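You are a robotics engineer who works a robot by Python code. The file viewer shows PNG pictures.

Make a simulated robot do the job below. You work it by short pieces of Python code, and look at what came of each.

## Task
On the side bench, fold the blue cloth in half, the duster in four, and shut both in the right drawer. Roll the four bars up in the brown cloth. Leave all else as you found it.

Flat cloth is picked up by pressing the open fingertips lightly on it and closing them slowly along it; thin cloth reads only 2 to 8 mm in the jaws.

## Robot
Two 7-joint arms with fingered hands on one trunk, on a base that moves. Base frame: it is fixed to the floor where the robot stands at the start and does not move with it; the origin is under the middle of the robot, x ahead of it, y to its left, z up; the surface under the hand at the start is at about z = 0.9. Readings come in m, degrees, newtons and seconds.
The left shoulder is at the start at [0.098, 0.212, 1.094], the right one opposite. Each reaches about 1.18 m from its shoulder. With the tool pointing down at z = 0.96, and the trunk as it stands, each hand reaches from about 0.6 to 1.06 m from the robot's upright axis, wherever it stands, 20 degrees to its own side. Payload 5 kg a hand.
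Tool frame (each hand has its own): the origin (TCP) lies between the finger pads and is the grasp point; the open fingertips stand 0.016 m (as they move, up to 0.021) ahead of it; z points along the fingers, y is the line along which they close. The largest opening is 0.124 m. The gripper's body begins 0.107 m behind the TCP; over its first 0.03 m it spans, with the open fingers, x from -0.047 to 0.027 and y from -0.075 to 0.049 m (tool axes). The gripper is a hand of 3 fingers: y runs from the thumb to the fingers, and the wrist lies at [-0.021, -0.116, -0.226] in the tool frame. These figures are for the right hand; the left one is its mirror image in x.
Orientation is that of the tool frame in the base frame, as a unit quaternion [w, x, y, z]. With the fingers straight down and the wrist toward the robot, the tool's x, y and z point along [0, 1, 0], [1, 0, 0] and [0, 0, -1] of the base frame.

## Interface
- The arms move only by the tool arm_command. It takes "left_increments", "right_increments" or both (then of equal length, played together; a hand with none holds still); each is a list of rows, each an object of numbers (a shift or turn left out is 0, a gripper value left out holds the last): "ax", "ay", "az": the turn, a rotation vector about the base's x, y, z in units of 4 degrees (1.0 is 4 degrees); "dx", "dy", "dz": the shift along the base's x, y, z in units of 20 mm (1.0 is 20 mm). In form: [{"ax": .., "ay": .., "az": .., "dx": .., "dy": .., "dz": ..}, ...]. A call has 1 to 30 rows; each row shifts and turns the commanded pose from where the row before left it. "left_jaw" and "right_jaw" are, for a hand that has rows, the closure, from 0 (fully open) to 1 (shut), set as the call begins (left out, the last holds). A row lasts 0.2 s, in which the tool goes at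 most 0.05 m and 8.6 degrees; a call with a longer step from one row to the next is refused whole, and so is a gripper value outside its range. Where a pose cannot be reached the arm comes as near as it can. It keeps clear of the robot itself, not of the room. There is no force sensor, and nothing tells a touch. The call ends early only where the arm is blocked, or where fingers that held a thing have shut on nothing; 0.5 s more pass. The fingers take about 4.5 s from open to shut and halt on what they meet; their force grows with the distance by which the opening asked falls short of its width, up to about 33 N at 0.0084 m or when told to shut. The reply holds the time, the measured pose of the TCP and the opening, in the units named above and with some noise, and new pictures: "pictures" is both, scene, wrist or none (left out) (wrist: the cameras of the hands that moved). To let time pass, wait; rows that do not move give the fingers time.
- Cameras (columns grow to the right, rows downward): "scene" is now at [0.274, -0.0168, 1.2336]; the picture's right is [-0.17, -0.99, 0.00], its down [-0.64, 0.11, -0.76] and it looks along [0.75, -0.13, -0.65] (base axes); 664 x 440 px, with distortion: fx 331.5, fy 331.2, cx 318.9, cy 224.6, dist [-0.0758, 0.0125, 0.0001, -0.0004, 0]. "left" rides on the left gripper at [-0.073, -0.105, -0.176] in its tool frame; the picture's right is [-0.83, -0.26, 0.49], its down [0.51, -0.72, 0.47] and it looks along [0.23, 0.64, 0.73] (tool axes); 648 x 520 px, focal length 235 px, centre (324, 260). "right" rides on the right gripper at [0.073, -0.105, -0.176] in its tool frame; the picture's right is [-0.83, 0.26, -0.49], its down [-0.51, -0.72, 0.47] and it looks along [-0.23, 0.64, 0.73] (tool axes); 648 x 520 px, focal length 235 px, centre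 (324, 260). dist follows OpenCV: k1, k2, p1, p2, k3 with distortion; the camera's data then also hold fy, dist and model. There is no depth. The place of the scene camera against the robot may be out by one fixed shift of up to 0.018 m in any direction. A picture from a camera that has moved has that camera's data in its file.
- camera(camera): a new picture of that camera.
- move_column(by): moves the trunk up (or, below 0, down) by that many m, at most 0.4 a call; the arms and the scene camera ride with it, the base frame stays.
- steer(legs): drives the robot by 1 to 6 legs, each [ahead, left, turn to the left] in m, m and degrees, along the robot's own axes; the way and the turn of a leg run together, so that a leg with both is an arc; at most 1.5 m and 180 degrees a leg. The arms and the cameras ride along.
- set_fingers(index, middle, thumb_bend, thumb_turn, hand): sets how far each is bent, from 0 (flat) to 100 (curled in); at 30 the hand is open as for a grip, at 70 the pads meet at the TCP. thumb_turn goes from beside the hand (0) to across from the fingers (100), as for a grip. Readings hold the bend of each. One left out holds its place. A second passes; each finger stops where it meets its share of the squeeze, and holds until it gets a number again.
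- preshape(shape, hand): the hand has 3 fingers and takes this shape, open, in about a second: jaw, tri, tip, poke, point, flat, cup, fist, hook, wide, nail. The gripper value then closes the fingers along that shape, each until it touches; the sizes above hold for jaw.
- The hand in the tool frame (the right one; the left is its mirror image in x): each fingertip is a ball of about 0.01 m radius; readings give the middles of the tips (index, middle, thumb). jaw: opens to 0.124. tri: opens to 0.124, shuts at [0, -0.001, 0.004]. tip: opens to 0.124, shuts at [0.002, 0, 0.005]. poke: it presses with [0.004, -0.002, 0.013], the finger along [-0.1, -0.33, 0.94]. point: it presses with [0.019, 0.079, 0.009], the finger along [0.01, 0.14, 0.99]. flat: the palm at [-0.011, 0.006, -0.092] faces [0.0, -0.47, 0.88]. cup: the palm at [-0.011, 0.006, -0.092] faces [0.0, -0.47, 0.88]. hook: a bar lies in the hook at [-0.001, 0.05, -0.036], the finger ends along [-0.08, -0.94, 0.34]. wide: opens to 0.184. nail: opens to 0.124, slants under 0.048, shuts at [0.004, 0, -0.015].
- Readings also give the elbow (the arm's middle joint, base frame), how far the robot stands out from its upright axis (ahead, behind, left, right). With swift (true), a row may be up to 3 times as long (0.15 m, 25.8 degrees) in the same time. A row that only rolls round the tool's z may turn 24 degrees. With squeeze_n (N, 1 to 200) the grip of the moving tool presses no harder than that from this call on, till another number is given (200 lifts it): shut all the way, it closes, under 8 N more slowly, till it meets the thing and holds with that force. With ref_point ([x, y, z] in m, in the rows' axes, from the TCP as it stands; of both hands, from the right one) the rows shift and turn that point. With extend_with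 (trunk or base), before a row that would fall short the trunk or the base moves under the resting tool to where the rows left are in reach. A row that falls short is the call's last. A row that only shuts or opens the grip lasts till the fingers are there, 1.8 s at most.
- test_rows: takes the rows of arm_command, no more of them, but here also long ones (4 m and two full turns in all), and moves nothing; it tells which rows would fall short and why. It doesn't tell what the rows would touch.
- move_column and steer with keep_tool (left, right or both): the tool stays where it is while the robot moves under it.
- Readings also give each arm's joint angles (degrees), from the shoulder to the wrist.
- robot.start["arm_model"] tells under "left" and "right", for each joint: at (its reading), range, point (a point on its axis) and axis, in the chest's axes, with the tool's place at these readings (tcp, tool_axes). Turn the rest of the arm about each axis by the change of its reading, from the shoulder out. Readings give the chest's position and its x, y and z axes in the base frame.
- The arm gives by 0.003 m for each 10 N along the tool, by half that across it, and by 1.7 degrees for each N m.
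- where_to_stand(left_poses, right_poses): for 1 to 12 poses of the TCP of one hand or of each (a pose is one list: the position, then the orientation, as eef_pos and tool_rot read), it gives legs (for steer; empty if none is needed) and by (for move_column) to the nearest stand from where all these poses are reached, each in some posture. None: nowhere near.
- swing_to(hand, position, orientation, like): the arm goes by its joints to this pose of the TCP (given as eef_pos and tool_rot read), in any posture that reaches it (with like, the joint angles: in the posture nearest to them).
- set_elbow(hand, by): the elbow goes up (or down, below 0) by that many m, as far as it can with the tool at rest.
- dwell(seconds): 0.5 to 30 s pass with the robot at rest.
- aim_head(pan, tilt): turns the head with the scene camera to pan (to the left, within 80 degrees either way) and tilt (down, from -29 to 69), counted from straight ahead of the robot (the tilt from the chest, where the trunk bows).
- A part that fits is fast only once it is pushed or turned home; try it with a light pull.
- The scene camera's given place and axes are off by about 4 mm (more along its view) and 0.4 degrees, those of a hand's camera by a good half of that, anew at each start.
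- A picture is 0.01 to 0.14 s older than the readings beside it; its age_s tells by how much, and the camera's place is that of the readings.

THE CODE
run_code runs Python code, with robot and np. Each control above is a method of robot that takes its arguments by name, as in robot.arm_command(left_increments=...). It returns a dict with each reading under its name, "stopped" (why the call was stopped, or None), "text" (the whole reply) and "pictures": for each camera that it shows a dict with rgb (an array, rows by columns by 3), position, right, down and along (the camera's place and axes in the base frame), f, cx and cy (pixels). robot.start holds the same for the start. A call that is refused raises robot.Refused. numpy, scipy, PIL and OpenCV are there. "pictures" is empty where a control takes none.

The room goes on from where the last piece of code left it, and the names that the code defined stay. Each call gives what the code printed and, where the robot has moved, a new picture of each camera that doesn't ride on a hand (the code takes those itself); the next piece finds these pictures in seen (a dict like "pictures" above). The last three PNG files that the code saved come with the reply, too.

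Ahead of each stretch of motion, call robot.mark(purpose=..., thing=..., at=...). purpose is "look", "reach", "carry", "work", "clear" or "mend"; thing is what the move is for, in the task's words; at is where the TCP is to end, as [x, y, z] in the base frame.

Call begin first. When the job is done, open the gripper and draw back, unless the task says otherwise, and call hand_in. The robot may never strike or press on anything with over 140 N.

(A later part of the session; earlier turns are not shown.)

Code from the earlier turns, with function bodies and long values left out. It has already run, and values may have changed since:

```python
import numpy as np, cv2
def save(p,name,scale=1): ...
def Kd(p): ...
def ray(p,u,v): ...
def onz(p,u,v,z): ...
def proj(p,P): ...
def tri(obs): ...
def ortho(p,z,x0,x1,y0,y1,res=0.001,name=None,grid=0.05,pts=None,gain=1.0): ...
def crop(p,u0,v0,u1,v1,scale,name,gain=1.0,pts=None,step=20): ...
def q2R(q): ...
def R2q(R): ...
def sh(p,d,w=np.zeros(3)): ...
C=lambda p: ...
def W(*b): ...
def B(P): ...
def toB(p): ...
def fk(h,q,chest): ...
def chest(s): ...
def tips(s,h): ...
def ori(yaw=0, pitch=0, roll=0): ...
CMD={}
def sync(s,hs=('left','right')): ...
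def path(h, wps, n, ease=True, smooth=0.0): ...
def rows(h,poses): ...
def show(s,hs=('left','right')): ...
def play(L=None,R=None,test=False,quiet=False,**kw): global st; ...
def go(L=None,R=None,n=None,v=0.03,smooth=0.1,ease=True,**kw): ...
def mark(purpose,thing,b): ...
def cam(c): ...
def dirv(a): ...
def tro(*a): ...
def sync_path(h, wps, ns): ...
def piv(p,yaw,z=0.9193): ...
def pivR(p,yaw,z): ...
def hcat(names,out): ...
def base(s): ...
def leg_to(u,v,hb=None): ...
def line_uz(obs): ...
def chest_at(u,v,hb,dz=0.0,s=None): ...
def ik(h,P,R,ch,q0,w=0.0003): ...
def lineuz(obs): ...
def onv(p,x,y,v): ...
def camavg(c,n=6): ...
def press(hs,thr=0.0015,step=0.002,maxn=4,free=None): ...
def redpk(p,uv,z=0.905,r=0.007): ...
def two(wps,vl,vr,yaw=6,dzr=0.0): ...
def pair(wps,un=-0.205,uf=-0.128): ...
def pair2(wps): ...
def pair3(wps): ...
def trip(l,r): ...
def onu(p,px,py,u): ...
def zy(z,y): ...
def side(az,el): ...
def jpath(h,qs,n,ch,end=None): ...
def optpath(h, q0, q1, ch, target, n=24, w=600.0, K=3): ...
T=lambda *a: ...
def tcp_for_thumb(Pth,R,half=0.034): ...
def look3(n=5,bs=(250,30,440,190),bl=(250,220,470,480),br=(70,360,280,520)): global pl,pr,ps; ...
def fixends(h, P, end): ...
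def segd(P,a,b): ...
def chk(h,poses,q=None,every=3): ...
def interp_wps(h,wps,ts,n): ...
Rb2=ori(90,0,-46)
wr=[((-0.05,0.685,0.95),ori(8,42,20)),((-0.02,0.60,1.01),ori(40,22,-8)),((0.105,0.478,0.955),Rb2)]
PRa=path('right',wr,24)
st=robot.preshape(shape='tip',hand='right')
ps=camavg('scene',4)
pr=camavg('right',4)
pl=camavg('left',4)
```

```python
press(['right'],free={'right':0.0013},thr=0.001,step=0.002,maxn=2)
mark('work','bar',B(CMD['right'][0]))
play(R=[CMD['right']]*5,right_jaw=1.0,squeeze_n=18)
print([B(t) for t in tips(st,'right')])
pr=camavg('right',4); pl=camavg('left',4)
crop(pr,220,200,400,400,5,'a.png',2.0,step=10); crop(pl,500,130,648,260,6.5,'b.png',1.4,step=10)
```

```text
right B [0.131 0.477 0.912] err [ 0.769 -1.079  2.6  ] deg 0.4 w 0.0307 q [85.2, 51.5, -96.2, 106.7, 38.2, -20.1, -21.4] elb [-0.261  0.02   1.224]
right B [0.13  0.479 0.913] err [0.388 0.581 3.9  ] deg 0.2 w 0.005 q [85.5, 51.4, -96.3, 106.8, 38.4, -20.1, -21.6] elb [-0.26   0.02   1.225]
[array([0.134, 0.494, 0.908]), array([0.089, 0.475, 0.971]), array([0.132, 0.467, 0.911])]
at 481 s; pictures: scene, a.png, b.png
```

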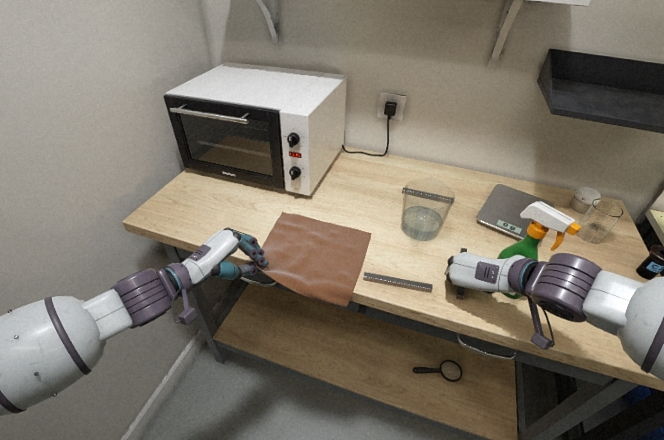

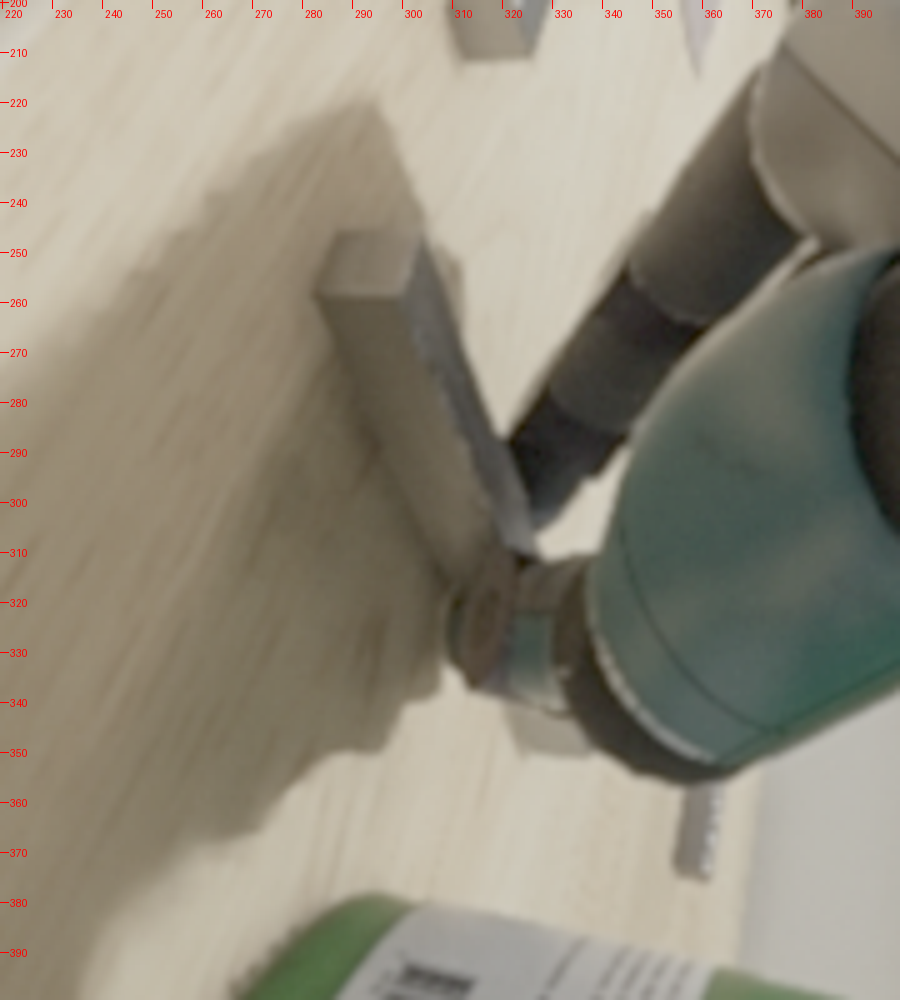

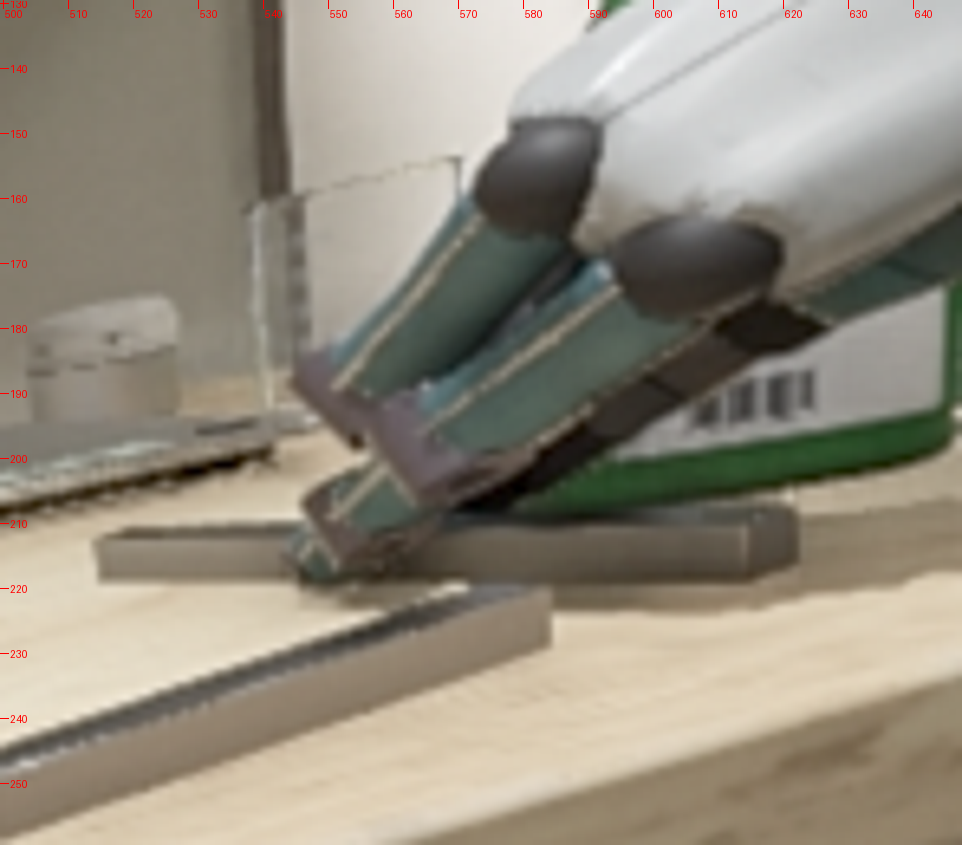

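```python
mark('carry','bar',(0.024,0.61,0.915))
go(R=[((0.128,0.48,0.938),Rb2)],n=5)
print([B(t) for t in tips(st,'right')])
pr=camavg('right',4); pl=camavg('left',4)
crop(pr,220,200,400,400,5,'a.png',2.0,step=10); crop(pl,500,130,648,260,6.5,'b.png',1.4,step=10)
```

```text
right B [0.129 0.478 0.939] err [ 0.992 -1.662  0.8  ] deg 0.3 w 0.0059 q [88.4, 52.2, -97.0, 108.8, 41.2, -22.1, -22.3] elb [-0.259  0.015  1.241]
[array([0.132, 0.493, 0.933]), array([0.088, 0.475, 0.997]), array([0.13 , 0.466, 0.936])]
at 483 s; pictures: scene, a.png, b.png
```

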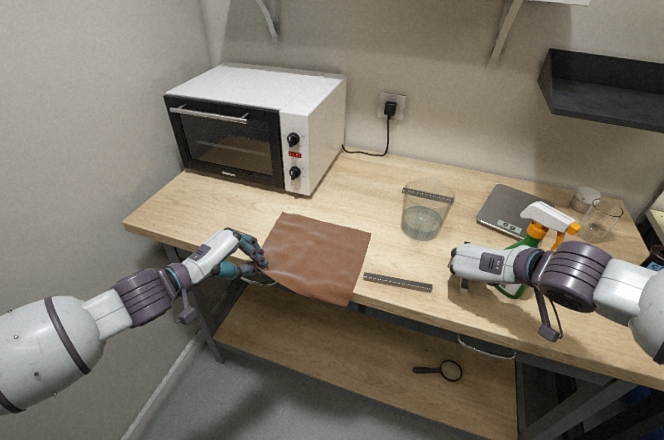

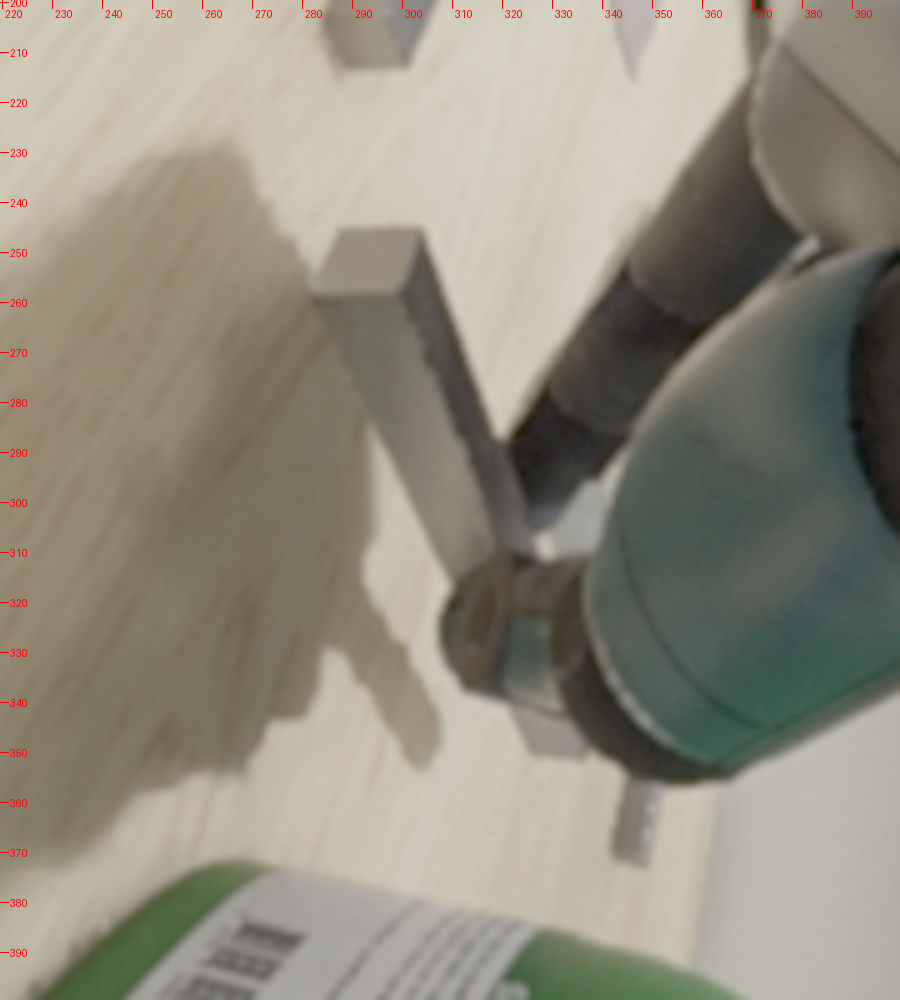

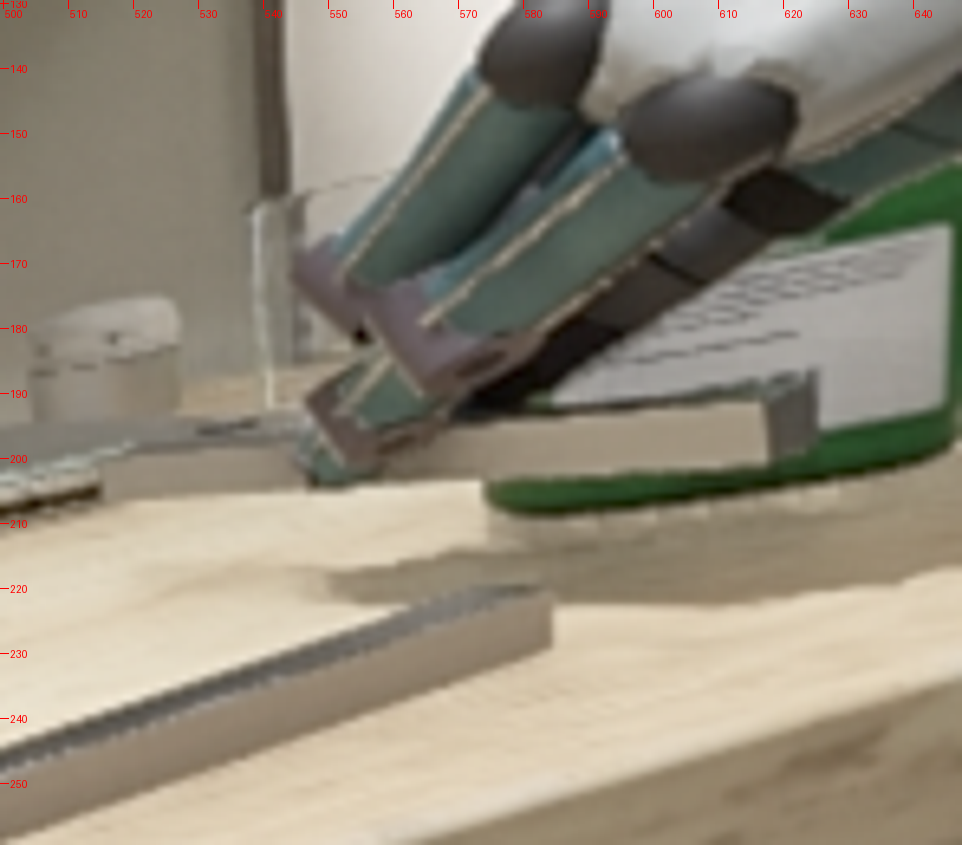

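```python
ps=camavg('scene',6)
print('bar1 top ends',onz(ps,431,285.5,0.912),onz(ps,364.5,274.5,0.912))
crop(ps,350,255,450,305,9,'a.png',1.2,step=5)
Rb2b=ori(2,0,-46)
wr=[((0.075,0.545,0.945),ori(48,0,-46)),((0.026,0.612,0.936),Rb2b)]
PRa=path('right',wr,18,smooth=0.1)
chk('right',PRa,every=3); play(R=PRa,test=True)
```

```text
bar1 top ends [0.062 0.538 0.912] [0.042 0.681 0.912]
r [0.115 0.496 0.94 ] [ 79.  50. -87. 113.  25. -37.  -6.] 0.0 elb [-0.264  0.028  1.192] wr [-0.051  0.408  1.112] bottle 0.109
r [0.096 0.52  0.942] [ 73.  44. -81. 117.  12. -58.   9.] 0.0 elb [-0.249  0.068  1.146] wr [-0.087  0.479  1.114] bottle 0.152
r [0.073 0.548 0.944] [ 70.  34. -80. 117.   4. -82.  20.] 0.0 elb [-0.22   0.137  1.104] wr [-0.113  0.567  1.116] bottle 0.190
r [0.053 0.575 0.941] [  68.   23.  -79.  112.   -0. -102.   29.] 0.0 elb [-0.199  0.218  1.072] wr [-0.118  0.651  1.113] bottle 0.220
r [0.037 0.597 0.938] [  58.   12.  -67.  105.  -15. -114.   24.] 0.0001 elb [-0.236  0.307  0.999] wr [-0.108  0.716  1.11 ] bottle 0.246
r [0.026 0.612 0.936] [  45.   -1.  -52.   99.  -38. -114.   13.] 0.0 elb [-0.31   0.408  0.937] wr [-0.095  0.755  1.108] bottle 0.264
every row is in reach
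right fingertips at the last pose, as now bent (base frame): [[0.586, 0.155, 0.931], [0.575, 0.202, 0.995], [0.56, 0.159, 0.934]]
at 483 s; pictures: scene, a.png
```

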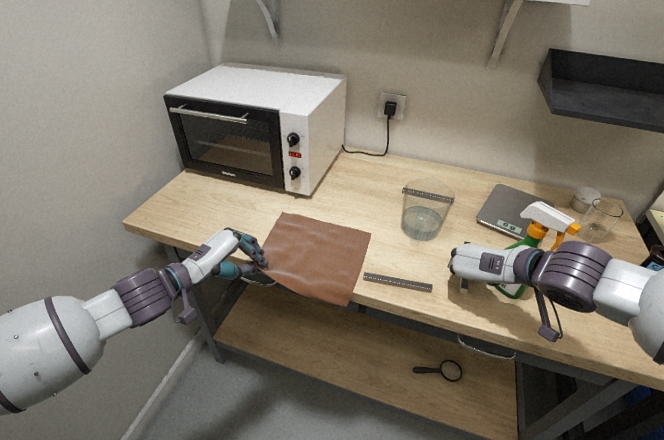

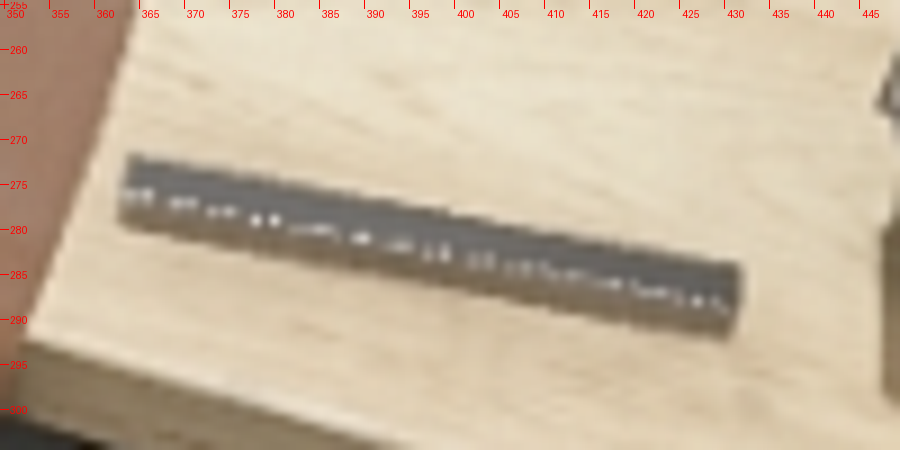

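```python
wr=[((0.075,0.545,0.945),ori(50,0,-46)),((0.032,0.595,0.930),ori(22,0,-44)),((0.021,0.608,0.917),ori(9,0,-36)),((0.022,0.610,0.9145),ori(6,0,-24)),((0.030,0.611,0.9145),ori(5,0,-10))]
PRa=interp_wps('right',wr,[0,8,14,18,21,24],24)
chk('right',PRa,every=4); play(R=PRa,test=True)
mark('carry','bar',wr[-1][0])
play(R=PRa)
print([B(t) for t in tips(st,'right')])
pr=camavg('right',4); pl=camavg('left',4); ps=camavg('scene',4)
crop(pr,160,200,460,450,3.3,'a.png',2.0,step=20); crop(pl,440,130,648,300,4.8,'b.png',1.4,step=10)
```

```text
r [0.101 0.513 0.942] [ 75.  46. -83. 116.  16. -50.   4.] 0.0 elb [-0.256  0.052  1.162] wr [-0.077  0.454  1.114] bottle 0.139
r [0.075 0.545 0.945] [ 71.  36. -80. 118.   6. -78.  18.] 0.0 elb [-0.225  0.122  1.112] wr [-0.112  0.551  1.117] bottle 0.187
r [0.046 0.578 0.935] [ 68.  24. -79. 114.   0. -99.  28.] 0.0 elb [-0.205  0.206  1.071] wr [-0.127  0.64   1.11 ] bottle 0.227
r [0.026 0.601 0.923] [  65.   17.  -75.  108.   -1. -111.   37.] 0.0 elb [-0.206  0.265  1.042] wr [-0.12   0.694  1.11 ] bottle 0.258
r [0.022 0.609 0.915] [  61.   16.  -68.  108.    2. -110.   45.] 0.0 elb [-0.226  0.269  1.018] wr [-0.104  0.682  1.124] bottle 0.269
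r [0.03  0.611 0.914] [  55.   20.  -58.  112.    9. -100.   50.] 0.0 elb [-0.259  0.237  0.997] wr [-0.087  0.619  1.14 ] bottle 0.266
every row is in reach
right fingertips at the last pose, as now bent (base frame): [[0.59, 0.158, 0.909], [0.572, 0.157, 0.988], [0.563, 0.158, 0.912]]
right B [0.03  0.609 0.918] err [-0.13  -2.036  3.5  ] deg 0.2 w 0.0043 q [54.8, 19.9, -57.3, 112.0, 9.1, -100.1, 49.9] elb [-0.26   0.237  0.996]
[array([0.043, 0.613, 0.911]), array([0.026, 0.608, 0.989]), array([0.016, 0.608, 0.913])]
at 488 s; pictures: scene, a.png, b.png
```

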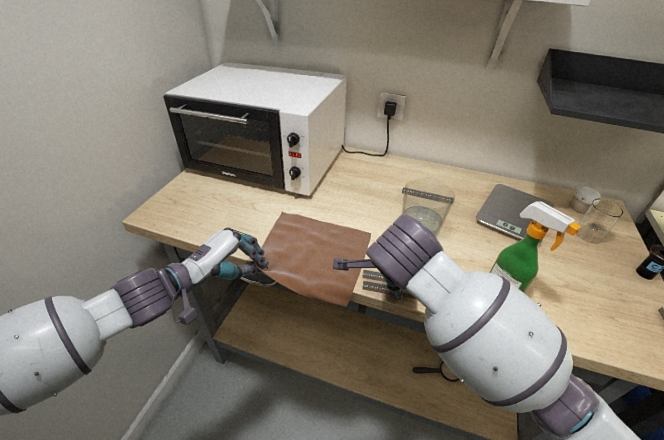

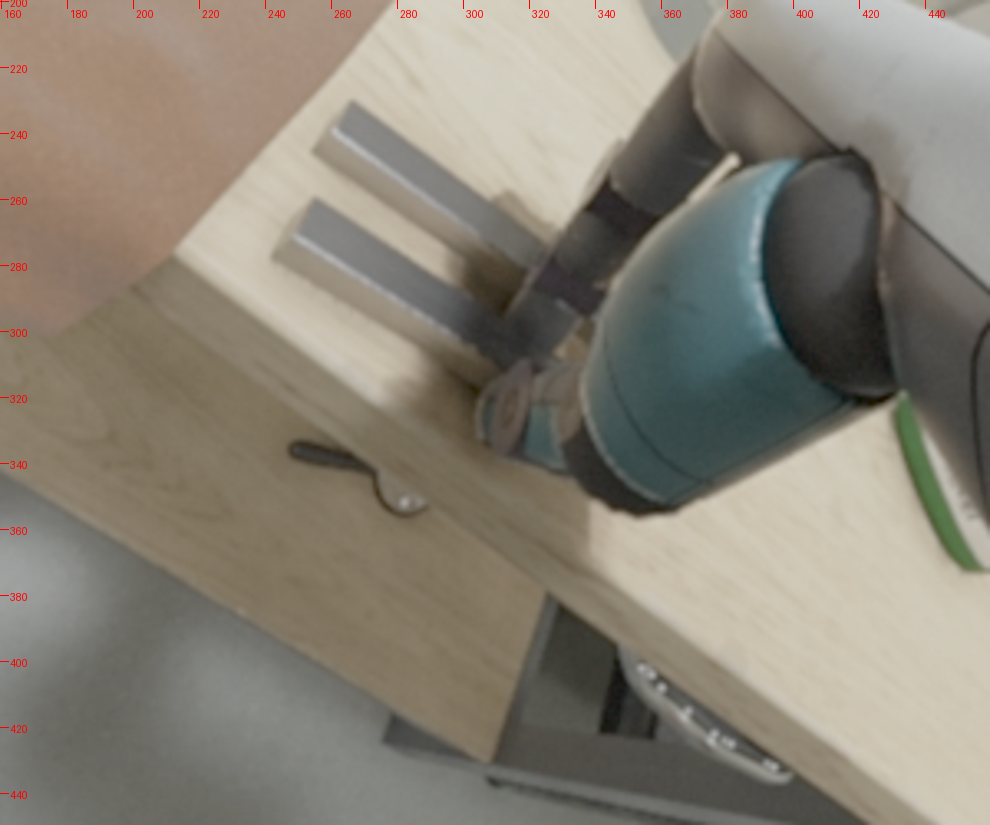

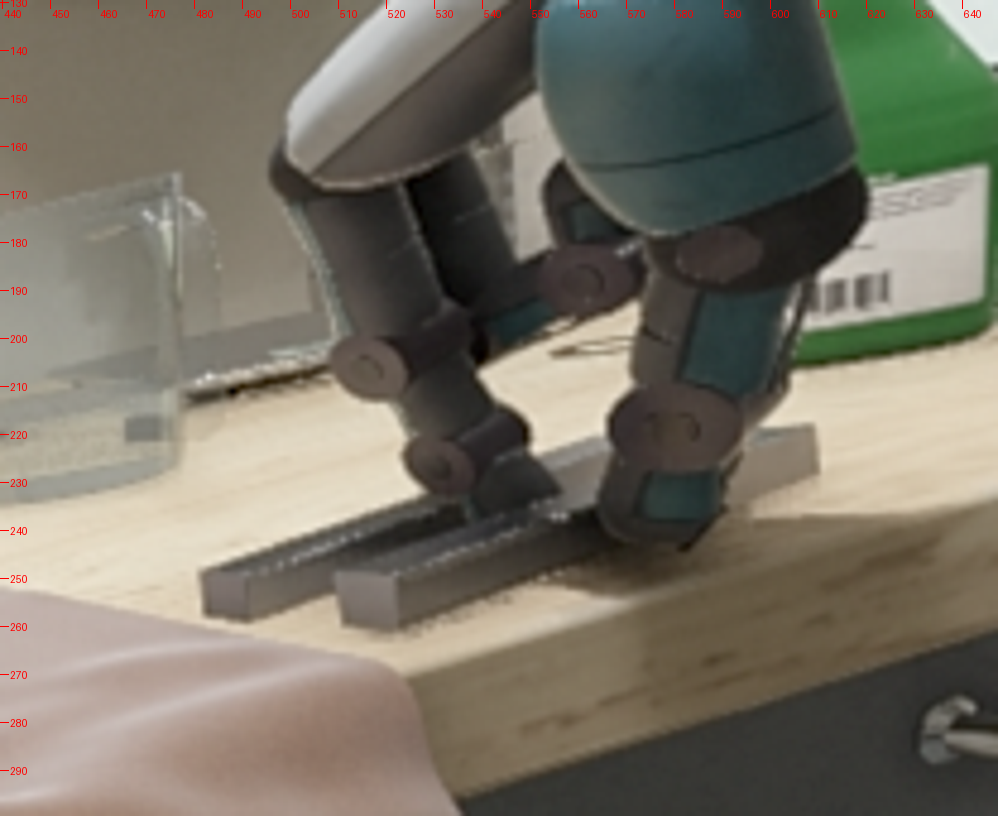

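```python
mark('clear','bar',(0.046,0.611,0.945))
PRa=[CMD['right']]*3+interp_wps('right',[((0.030,0.611,0.935),ori(6,0,-4)),((0.046,0.611,0.945),ori(6,0,0))],[0,3,6],6)
play(R=PRa,right_jaw=0.83)
st=robot.preshape(shape='jaw',hand='right')
pr=camavg('right',6); pl=camavg('left',4)
ortho(pr,0.9125,-0.02,0.14,0.5,0.74,0.00025,'a.png',grid=0.01,gain=1.6); crop(pl,440,130,648,300,4.8,'b.png',1.4,step=10)
print([B(t) for t in tips(st,'right')])
```

```text
right B [0.046 0.61  0.946] err [-0.102 -1.461  0.6  ] deg 0.3 w 0.0206 q [53.5, 21.4, -50.1, 113.2, 16.7, -94.2, 49.5] elb [-0.268  0.222  0.995]
[array([0.114, 0.624, 0.941]), array([0.109, 0.6  , 0.94 ]), array([-0.023,  0.602,  0.943])]
at 492 s; pictures: scene, a.png, b.png
```

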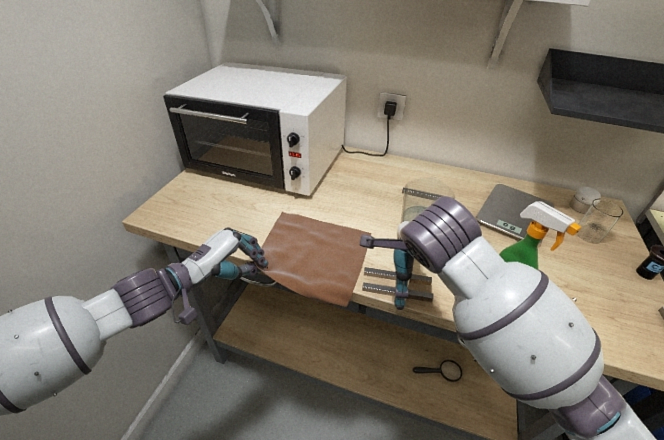

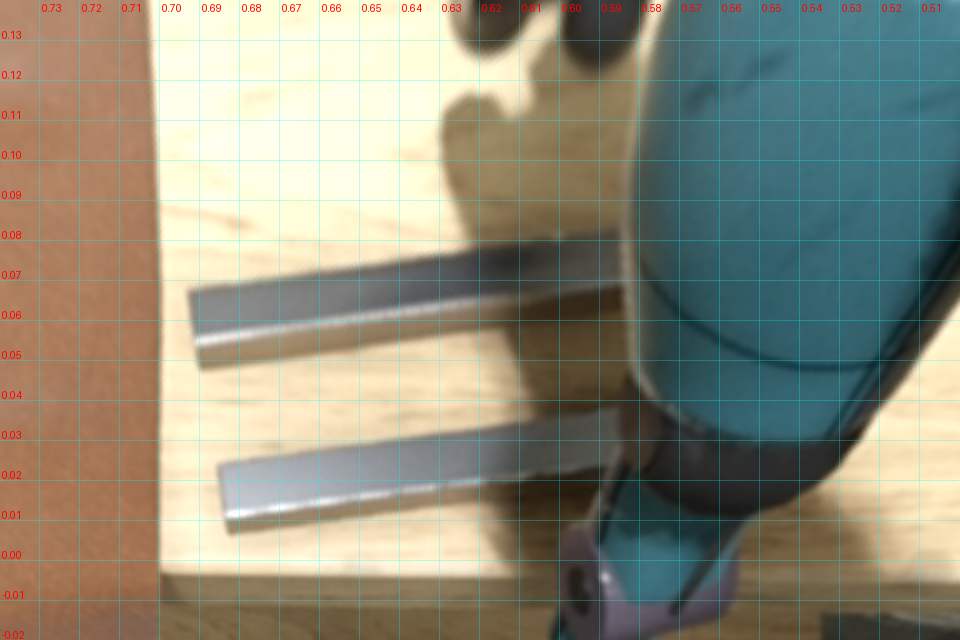

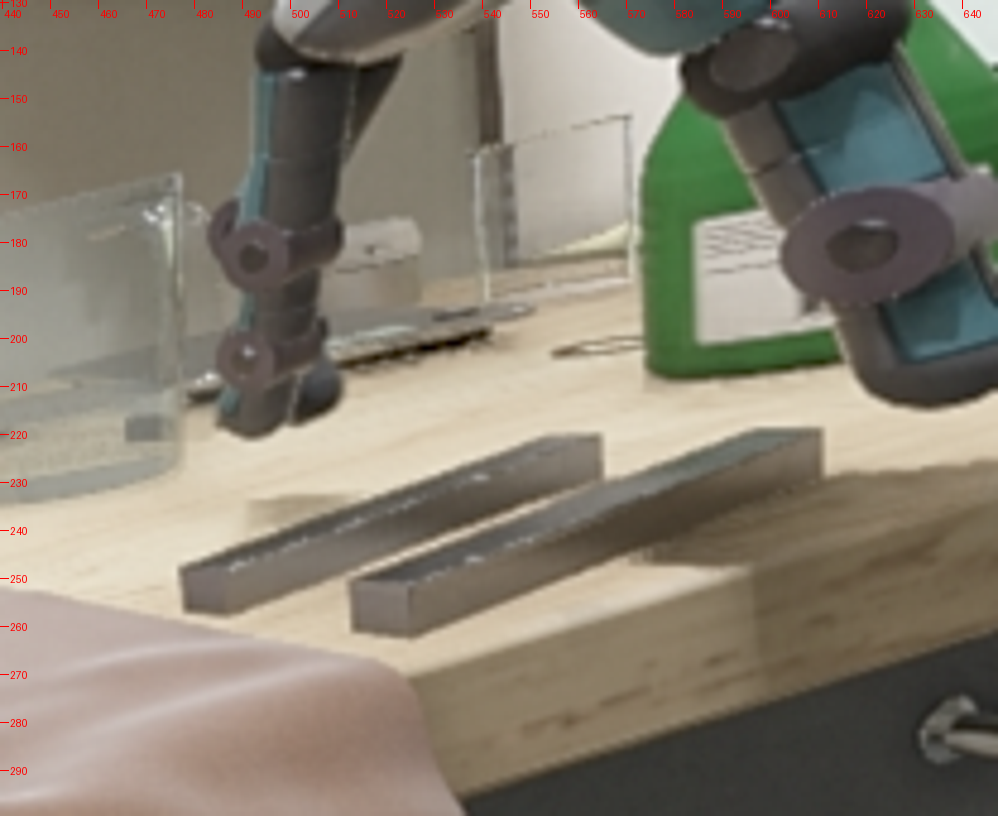

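```python
Rp=ori(8,-1.5,0)
mark('reach','bars',(0.050,0.616,0.916))
go(R=[((0.050,0.616,0.93),Rp),((0.050,0.616,0.918),Rp)],n=8,right_jaw=0.40)
press(['right'],free={'right':0.0006},thr=0.0008,step=0.0015,maxn=3)
print([B(t) for t in tips(st,'right')])
mark('work','bars',B(CMD['right'][0]))
play(R=[CMD['right']]*12,right_jaw=1.0,squeeze_n=22)
print([B(t) for t in tips(st,'right')])
pr=camavg('right',4); pl=camavg('left',4)
crop(pr,200,200,420,400,4.5,'a.png',2.0,step=20); crop(pl,440,130,648,300,4.8,'b.png',1.4,step=10)
```

```text
right B [0.051 0.615 0.919] err [ 0.589 -1.207  1.5  ] deg 0.4 w 0.0741 q [53.1, 21.3, -51.2, 110.2, 17.8, -91.1, 48.2] elb [-0.271  0.224  0.993]
[array([0.095, 0.629, 0.914]), array([0.099, 0.604, 0.913]), array([0.005, 0.608, 0.917])]
right B [0.051 0.615 0.924] err [ 1.213 -0.696  6.5  ] deg 0.4 w 0.0196 q [53.3, 21.2, -51.1, 110.4, 17.9, -91.2, 48.2] elb [-0.269  0.224  0.994]
[array([0.065, 0.626, 0.922]), array([0.07 , 0.603, 0.918]), array([0.033, 0.613, 0.922])]
at 502 s; pictures: scene, a.png, b.png
```

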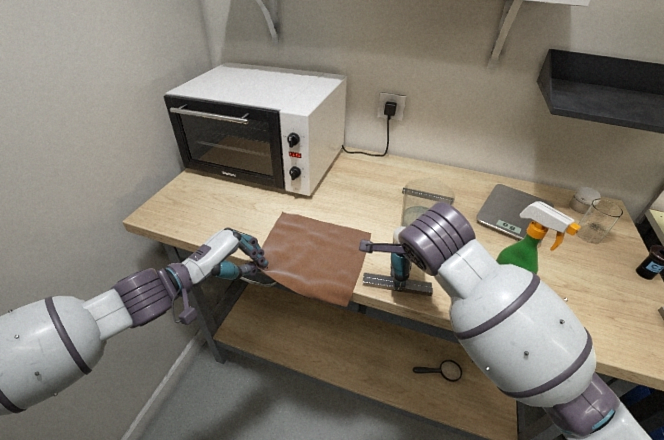

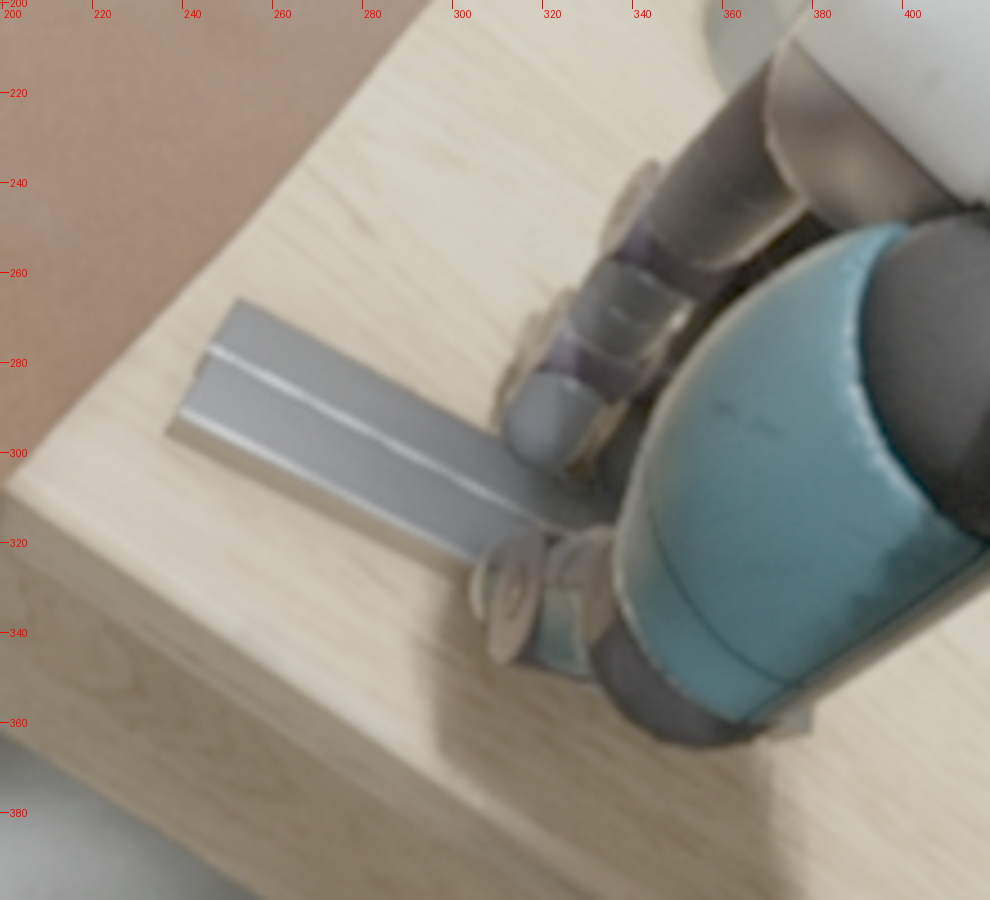

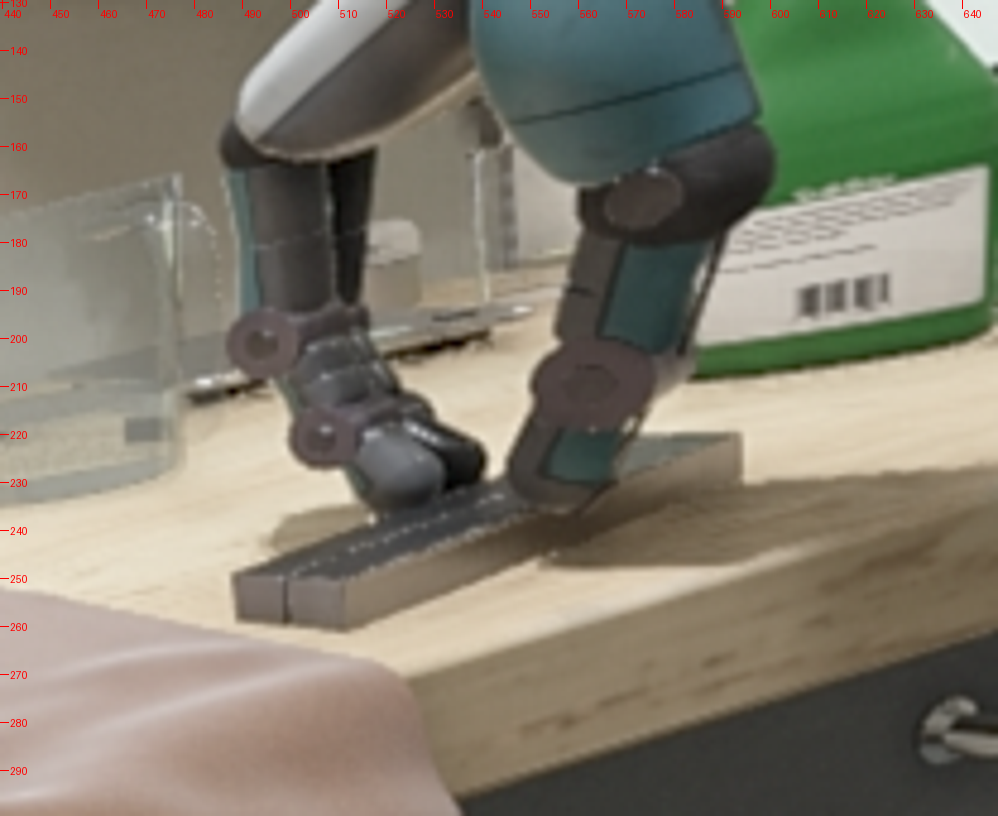

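```python
mark('mend','bars',(0.050,0.616,0.914))
play(R=[CMD['right']]*4,right_jaw=0.66)
go(R=[((0.050,0.616,0.9135),ori(8,-2.5,0))],n=3)
print([B(t) for t in tips(st,'right')])
press(['right'],free={'right':0.0015},thr=0.0015,step=0.0015,maxn=3)
print([B(t) for t in tips(st,'right')])
pl=camavg('left',4); crop(pl,470,170,610,280,7,'b.png',1.4,step=10)
```

```text
right B [0.051 0.615 0.919] err [ 0.556 -1.01   1.3  ] deg 0.4 w 0.0435 q [53.0, 21.3, -51.2, 110.2, 17.8, -91.1, 48.2] elb [-0.271  0.224  0.993]
right B [0.05  0.615 0.917] err [ 0.308 -0.747  3.3  ] deg 0.3 w 0.0435 q [53.1, 21.1, -51.2, 109.7, 18.1, -91.2, 48.0] elb [-0.27   0.225  0.993]
[array([0.079, 0.627, 0.911]), array([0.083, 0.605, 0.911]), array([0.019, 0.611, 0.915])]
[array([0.079, 0.627, 0.911]), array([0.083, 0.605, 0.911]), array([0.019, 0.611, 0.915])]
at 504 s; pictures: scene, b.png
```

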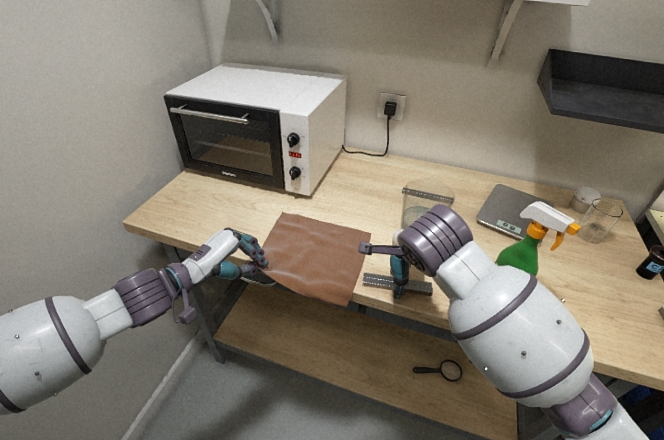

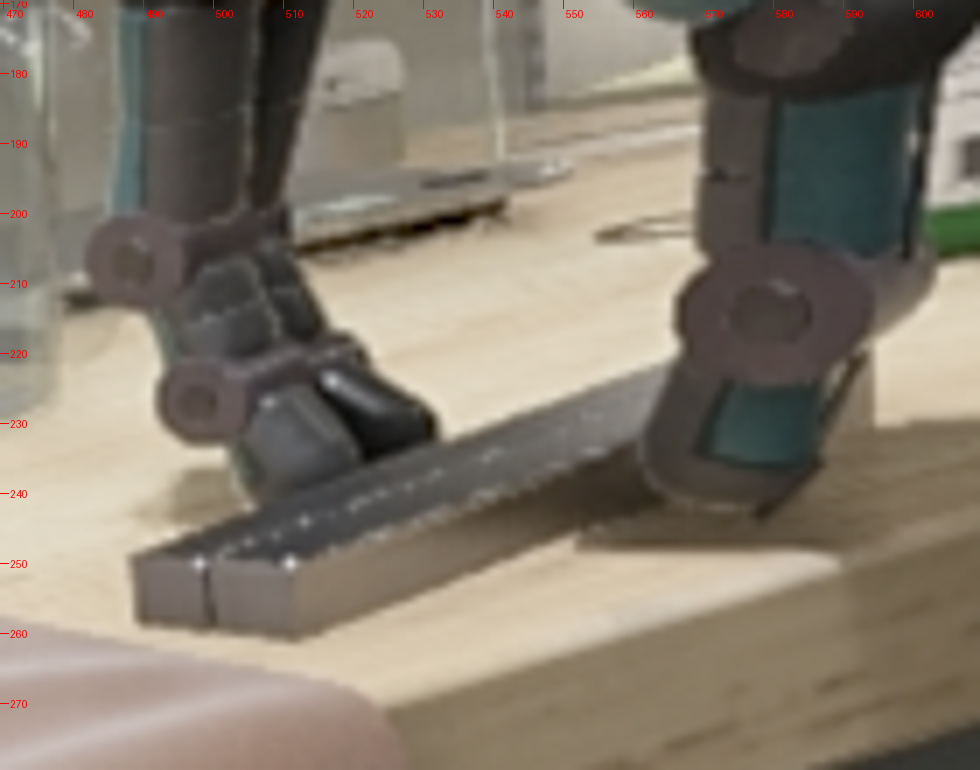

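```python
Rp=ori(8,2,0)
go(R=[((0.050,0.616,0.9115),Rp)],n=3)
print([B(t) for t in tips(st,'right')])
mark('work','bars',B(CMD['right'][0]))
play(R=[CMD['right']]*6,right_jaw=1.0,squeeze_n=18)
print([B(t) for t in tips(st,'right')])
pl=camavg('left',4); crop(pl,470,170,610,280,7,'b.png',1.4,step=10)
```

```text
right B [0.05  0.615 0.916] err [-0.316 -0.65   4.9  ] deg 0.5 w 0.044 q [51.7, 22.0, -51.9, 111.5, 14.5, -88.7, 49.1] elb [-0.28   0.218  0.988]
[array([0.08 , 0.627, 0.912]), array([0.082, 0.605, 0.913]), array([0.018, 0.611, 0.912])]
right B [0.049 0.616 0.916] err [-0.794 -0.223  4.6  ] deg 0.5 w 0.0256 q [51.7, 22.0, -51.9, 111.6, 14.4, -88.7, 49.2] elb [-0.28   0.219  0.987]
[array([0.068, 0.626, 0.913]), array([0.072, 0.603, 0.913]), array([0.028, 0.613, 0.912])]
at 512 s; pictures: scene, b.png
```

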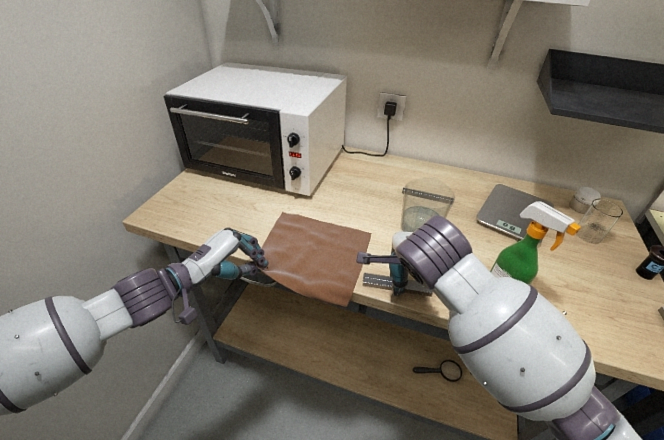

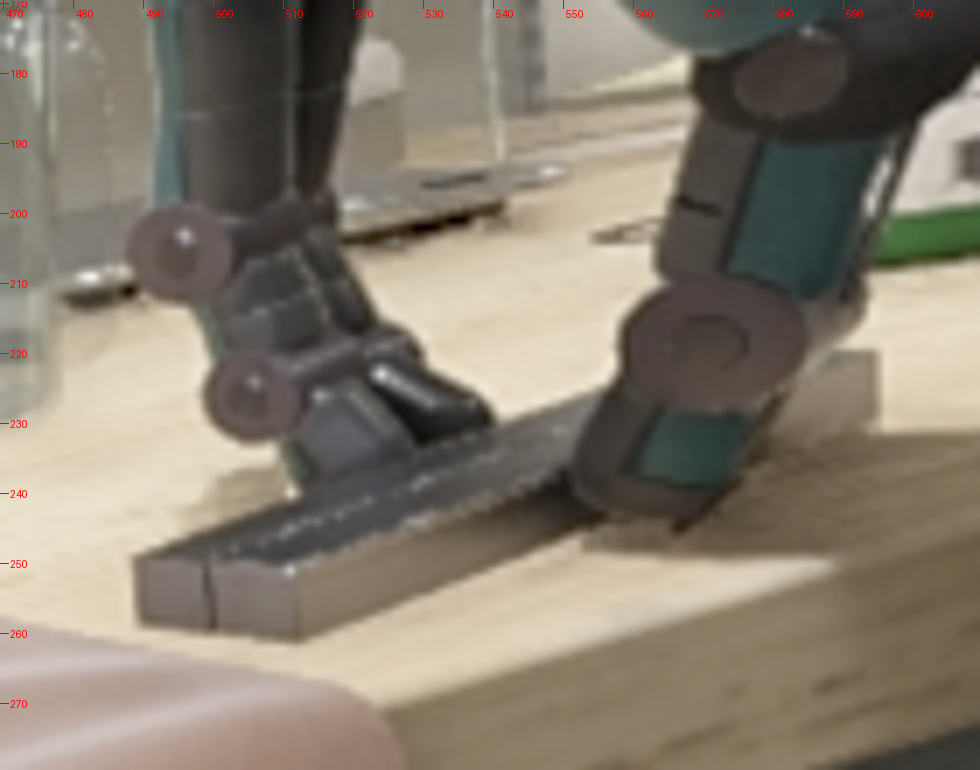

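```python
mark('carry','bars',(0.055,0.82,0.92))
go(R=[((0.050,0.616,0.932),Rp)],n=6)
print([B(t) for t in tips(st,'right')])
pl=camavg('left',4); crop(pl,470,160,610,280,7,'b.png',1.4,step=10)
pr=camavg('right',6); ortho(pr,0.902,-0.08,0.24,0.62,1.0,0.0004,'a.png',grid=0.02,gain=1.6)
ps=camavg('scene',6); ortho(ps,0.902,-0.08,0.24,0.62,1.0,0.0004,'c.png',grid=0.02,gain=1.2)
```

```text
right B [0.05  0.615 0.933] err [ 0.31  -1.356  1.2  ] deg 0.3 w 0.0064 q [52.6, 21.8, -51.2, 112.6, 15.0, -90.4, 48.8] elb [-0.274  0.219  0.992]
[array([0.061, 0.624, 0.928]), array([0.067, 0.602, 0.928]), array([0.038, 0.613, 0.929])]
at 514 s; pictures: scene, b.png, a.png, c.png
```

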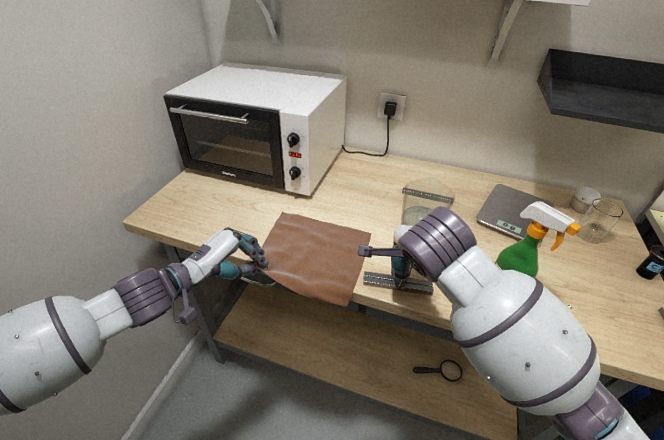

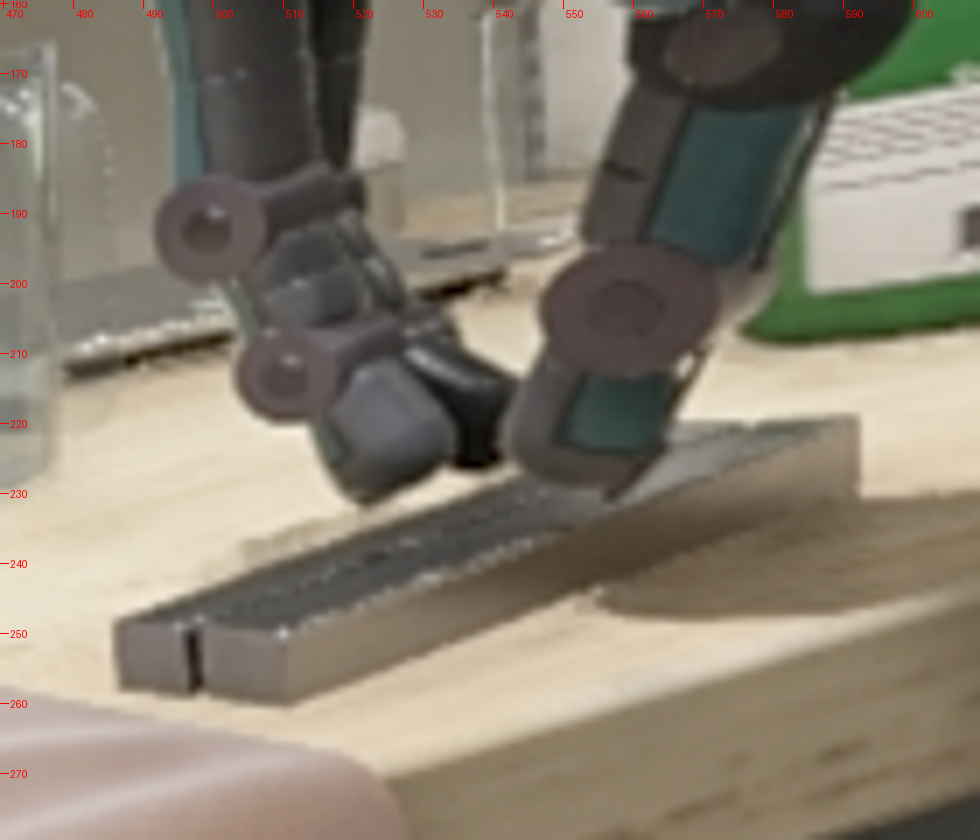

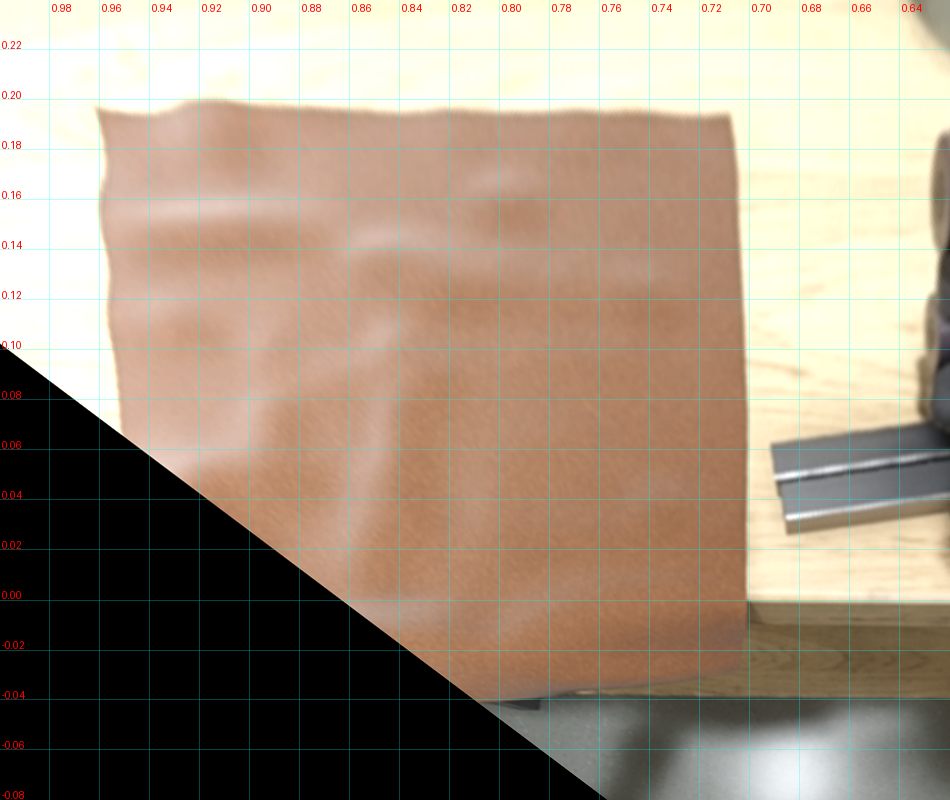

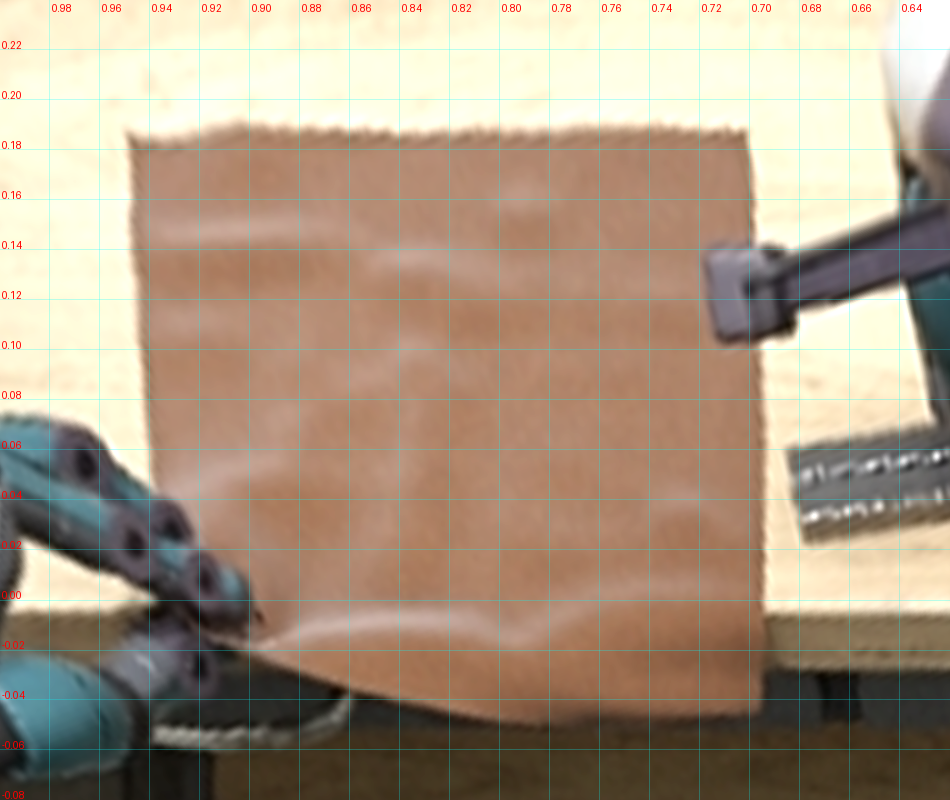

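```python
mark('mend','bars',(0.052,0.614,0.92))
st=robot.preshape(shape='nail',hand='right')
pr=camavg('right',4); ortho(pr,0.9125,-0.0,0.12,0.55,0.72,0.0002,'a.png',grid=0.01,gain=1.6)
go(R=[((0.052,0.612,0.93),ori(8,0,0))],n=10,right_jaw=0.69)
print([B(t) for t in tips(st,'right')])
pl=camavg('left',4); crop(pl,470,160,610,280,7,'b.png',1.4,step=10)
```

```text
right B [0.052 0.611 0.932] err [ 0.389 -1.264  1.6  ] deg 0.3 w 0.0386 q [53.0, 21.7, -50.6, 111.6, 17.0, -91.1, 48.0] elb [-0.271  0.22   0.994]
[array([0.079, 0.619, 0.946]), array([0.051, 0.597, 0.989]), array([0.025, 0.61 , 0.949])]
at 517 s; pictures: scene, a.png, b.png
```

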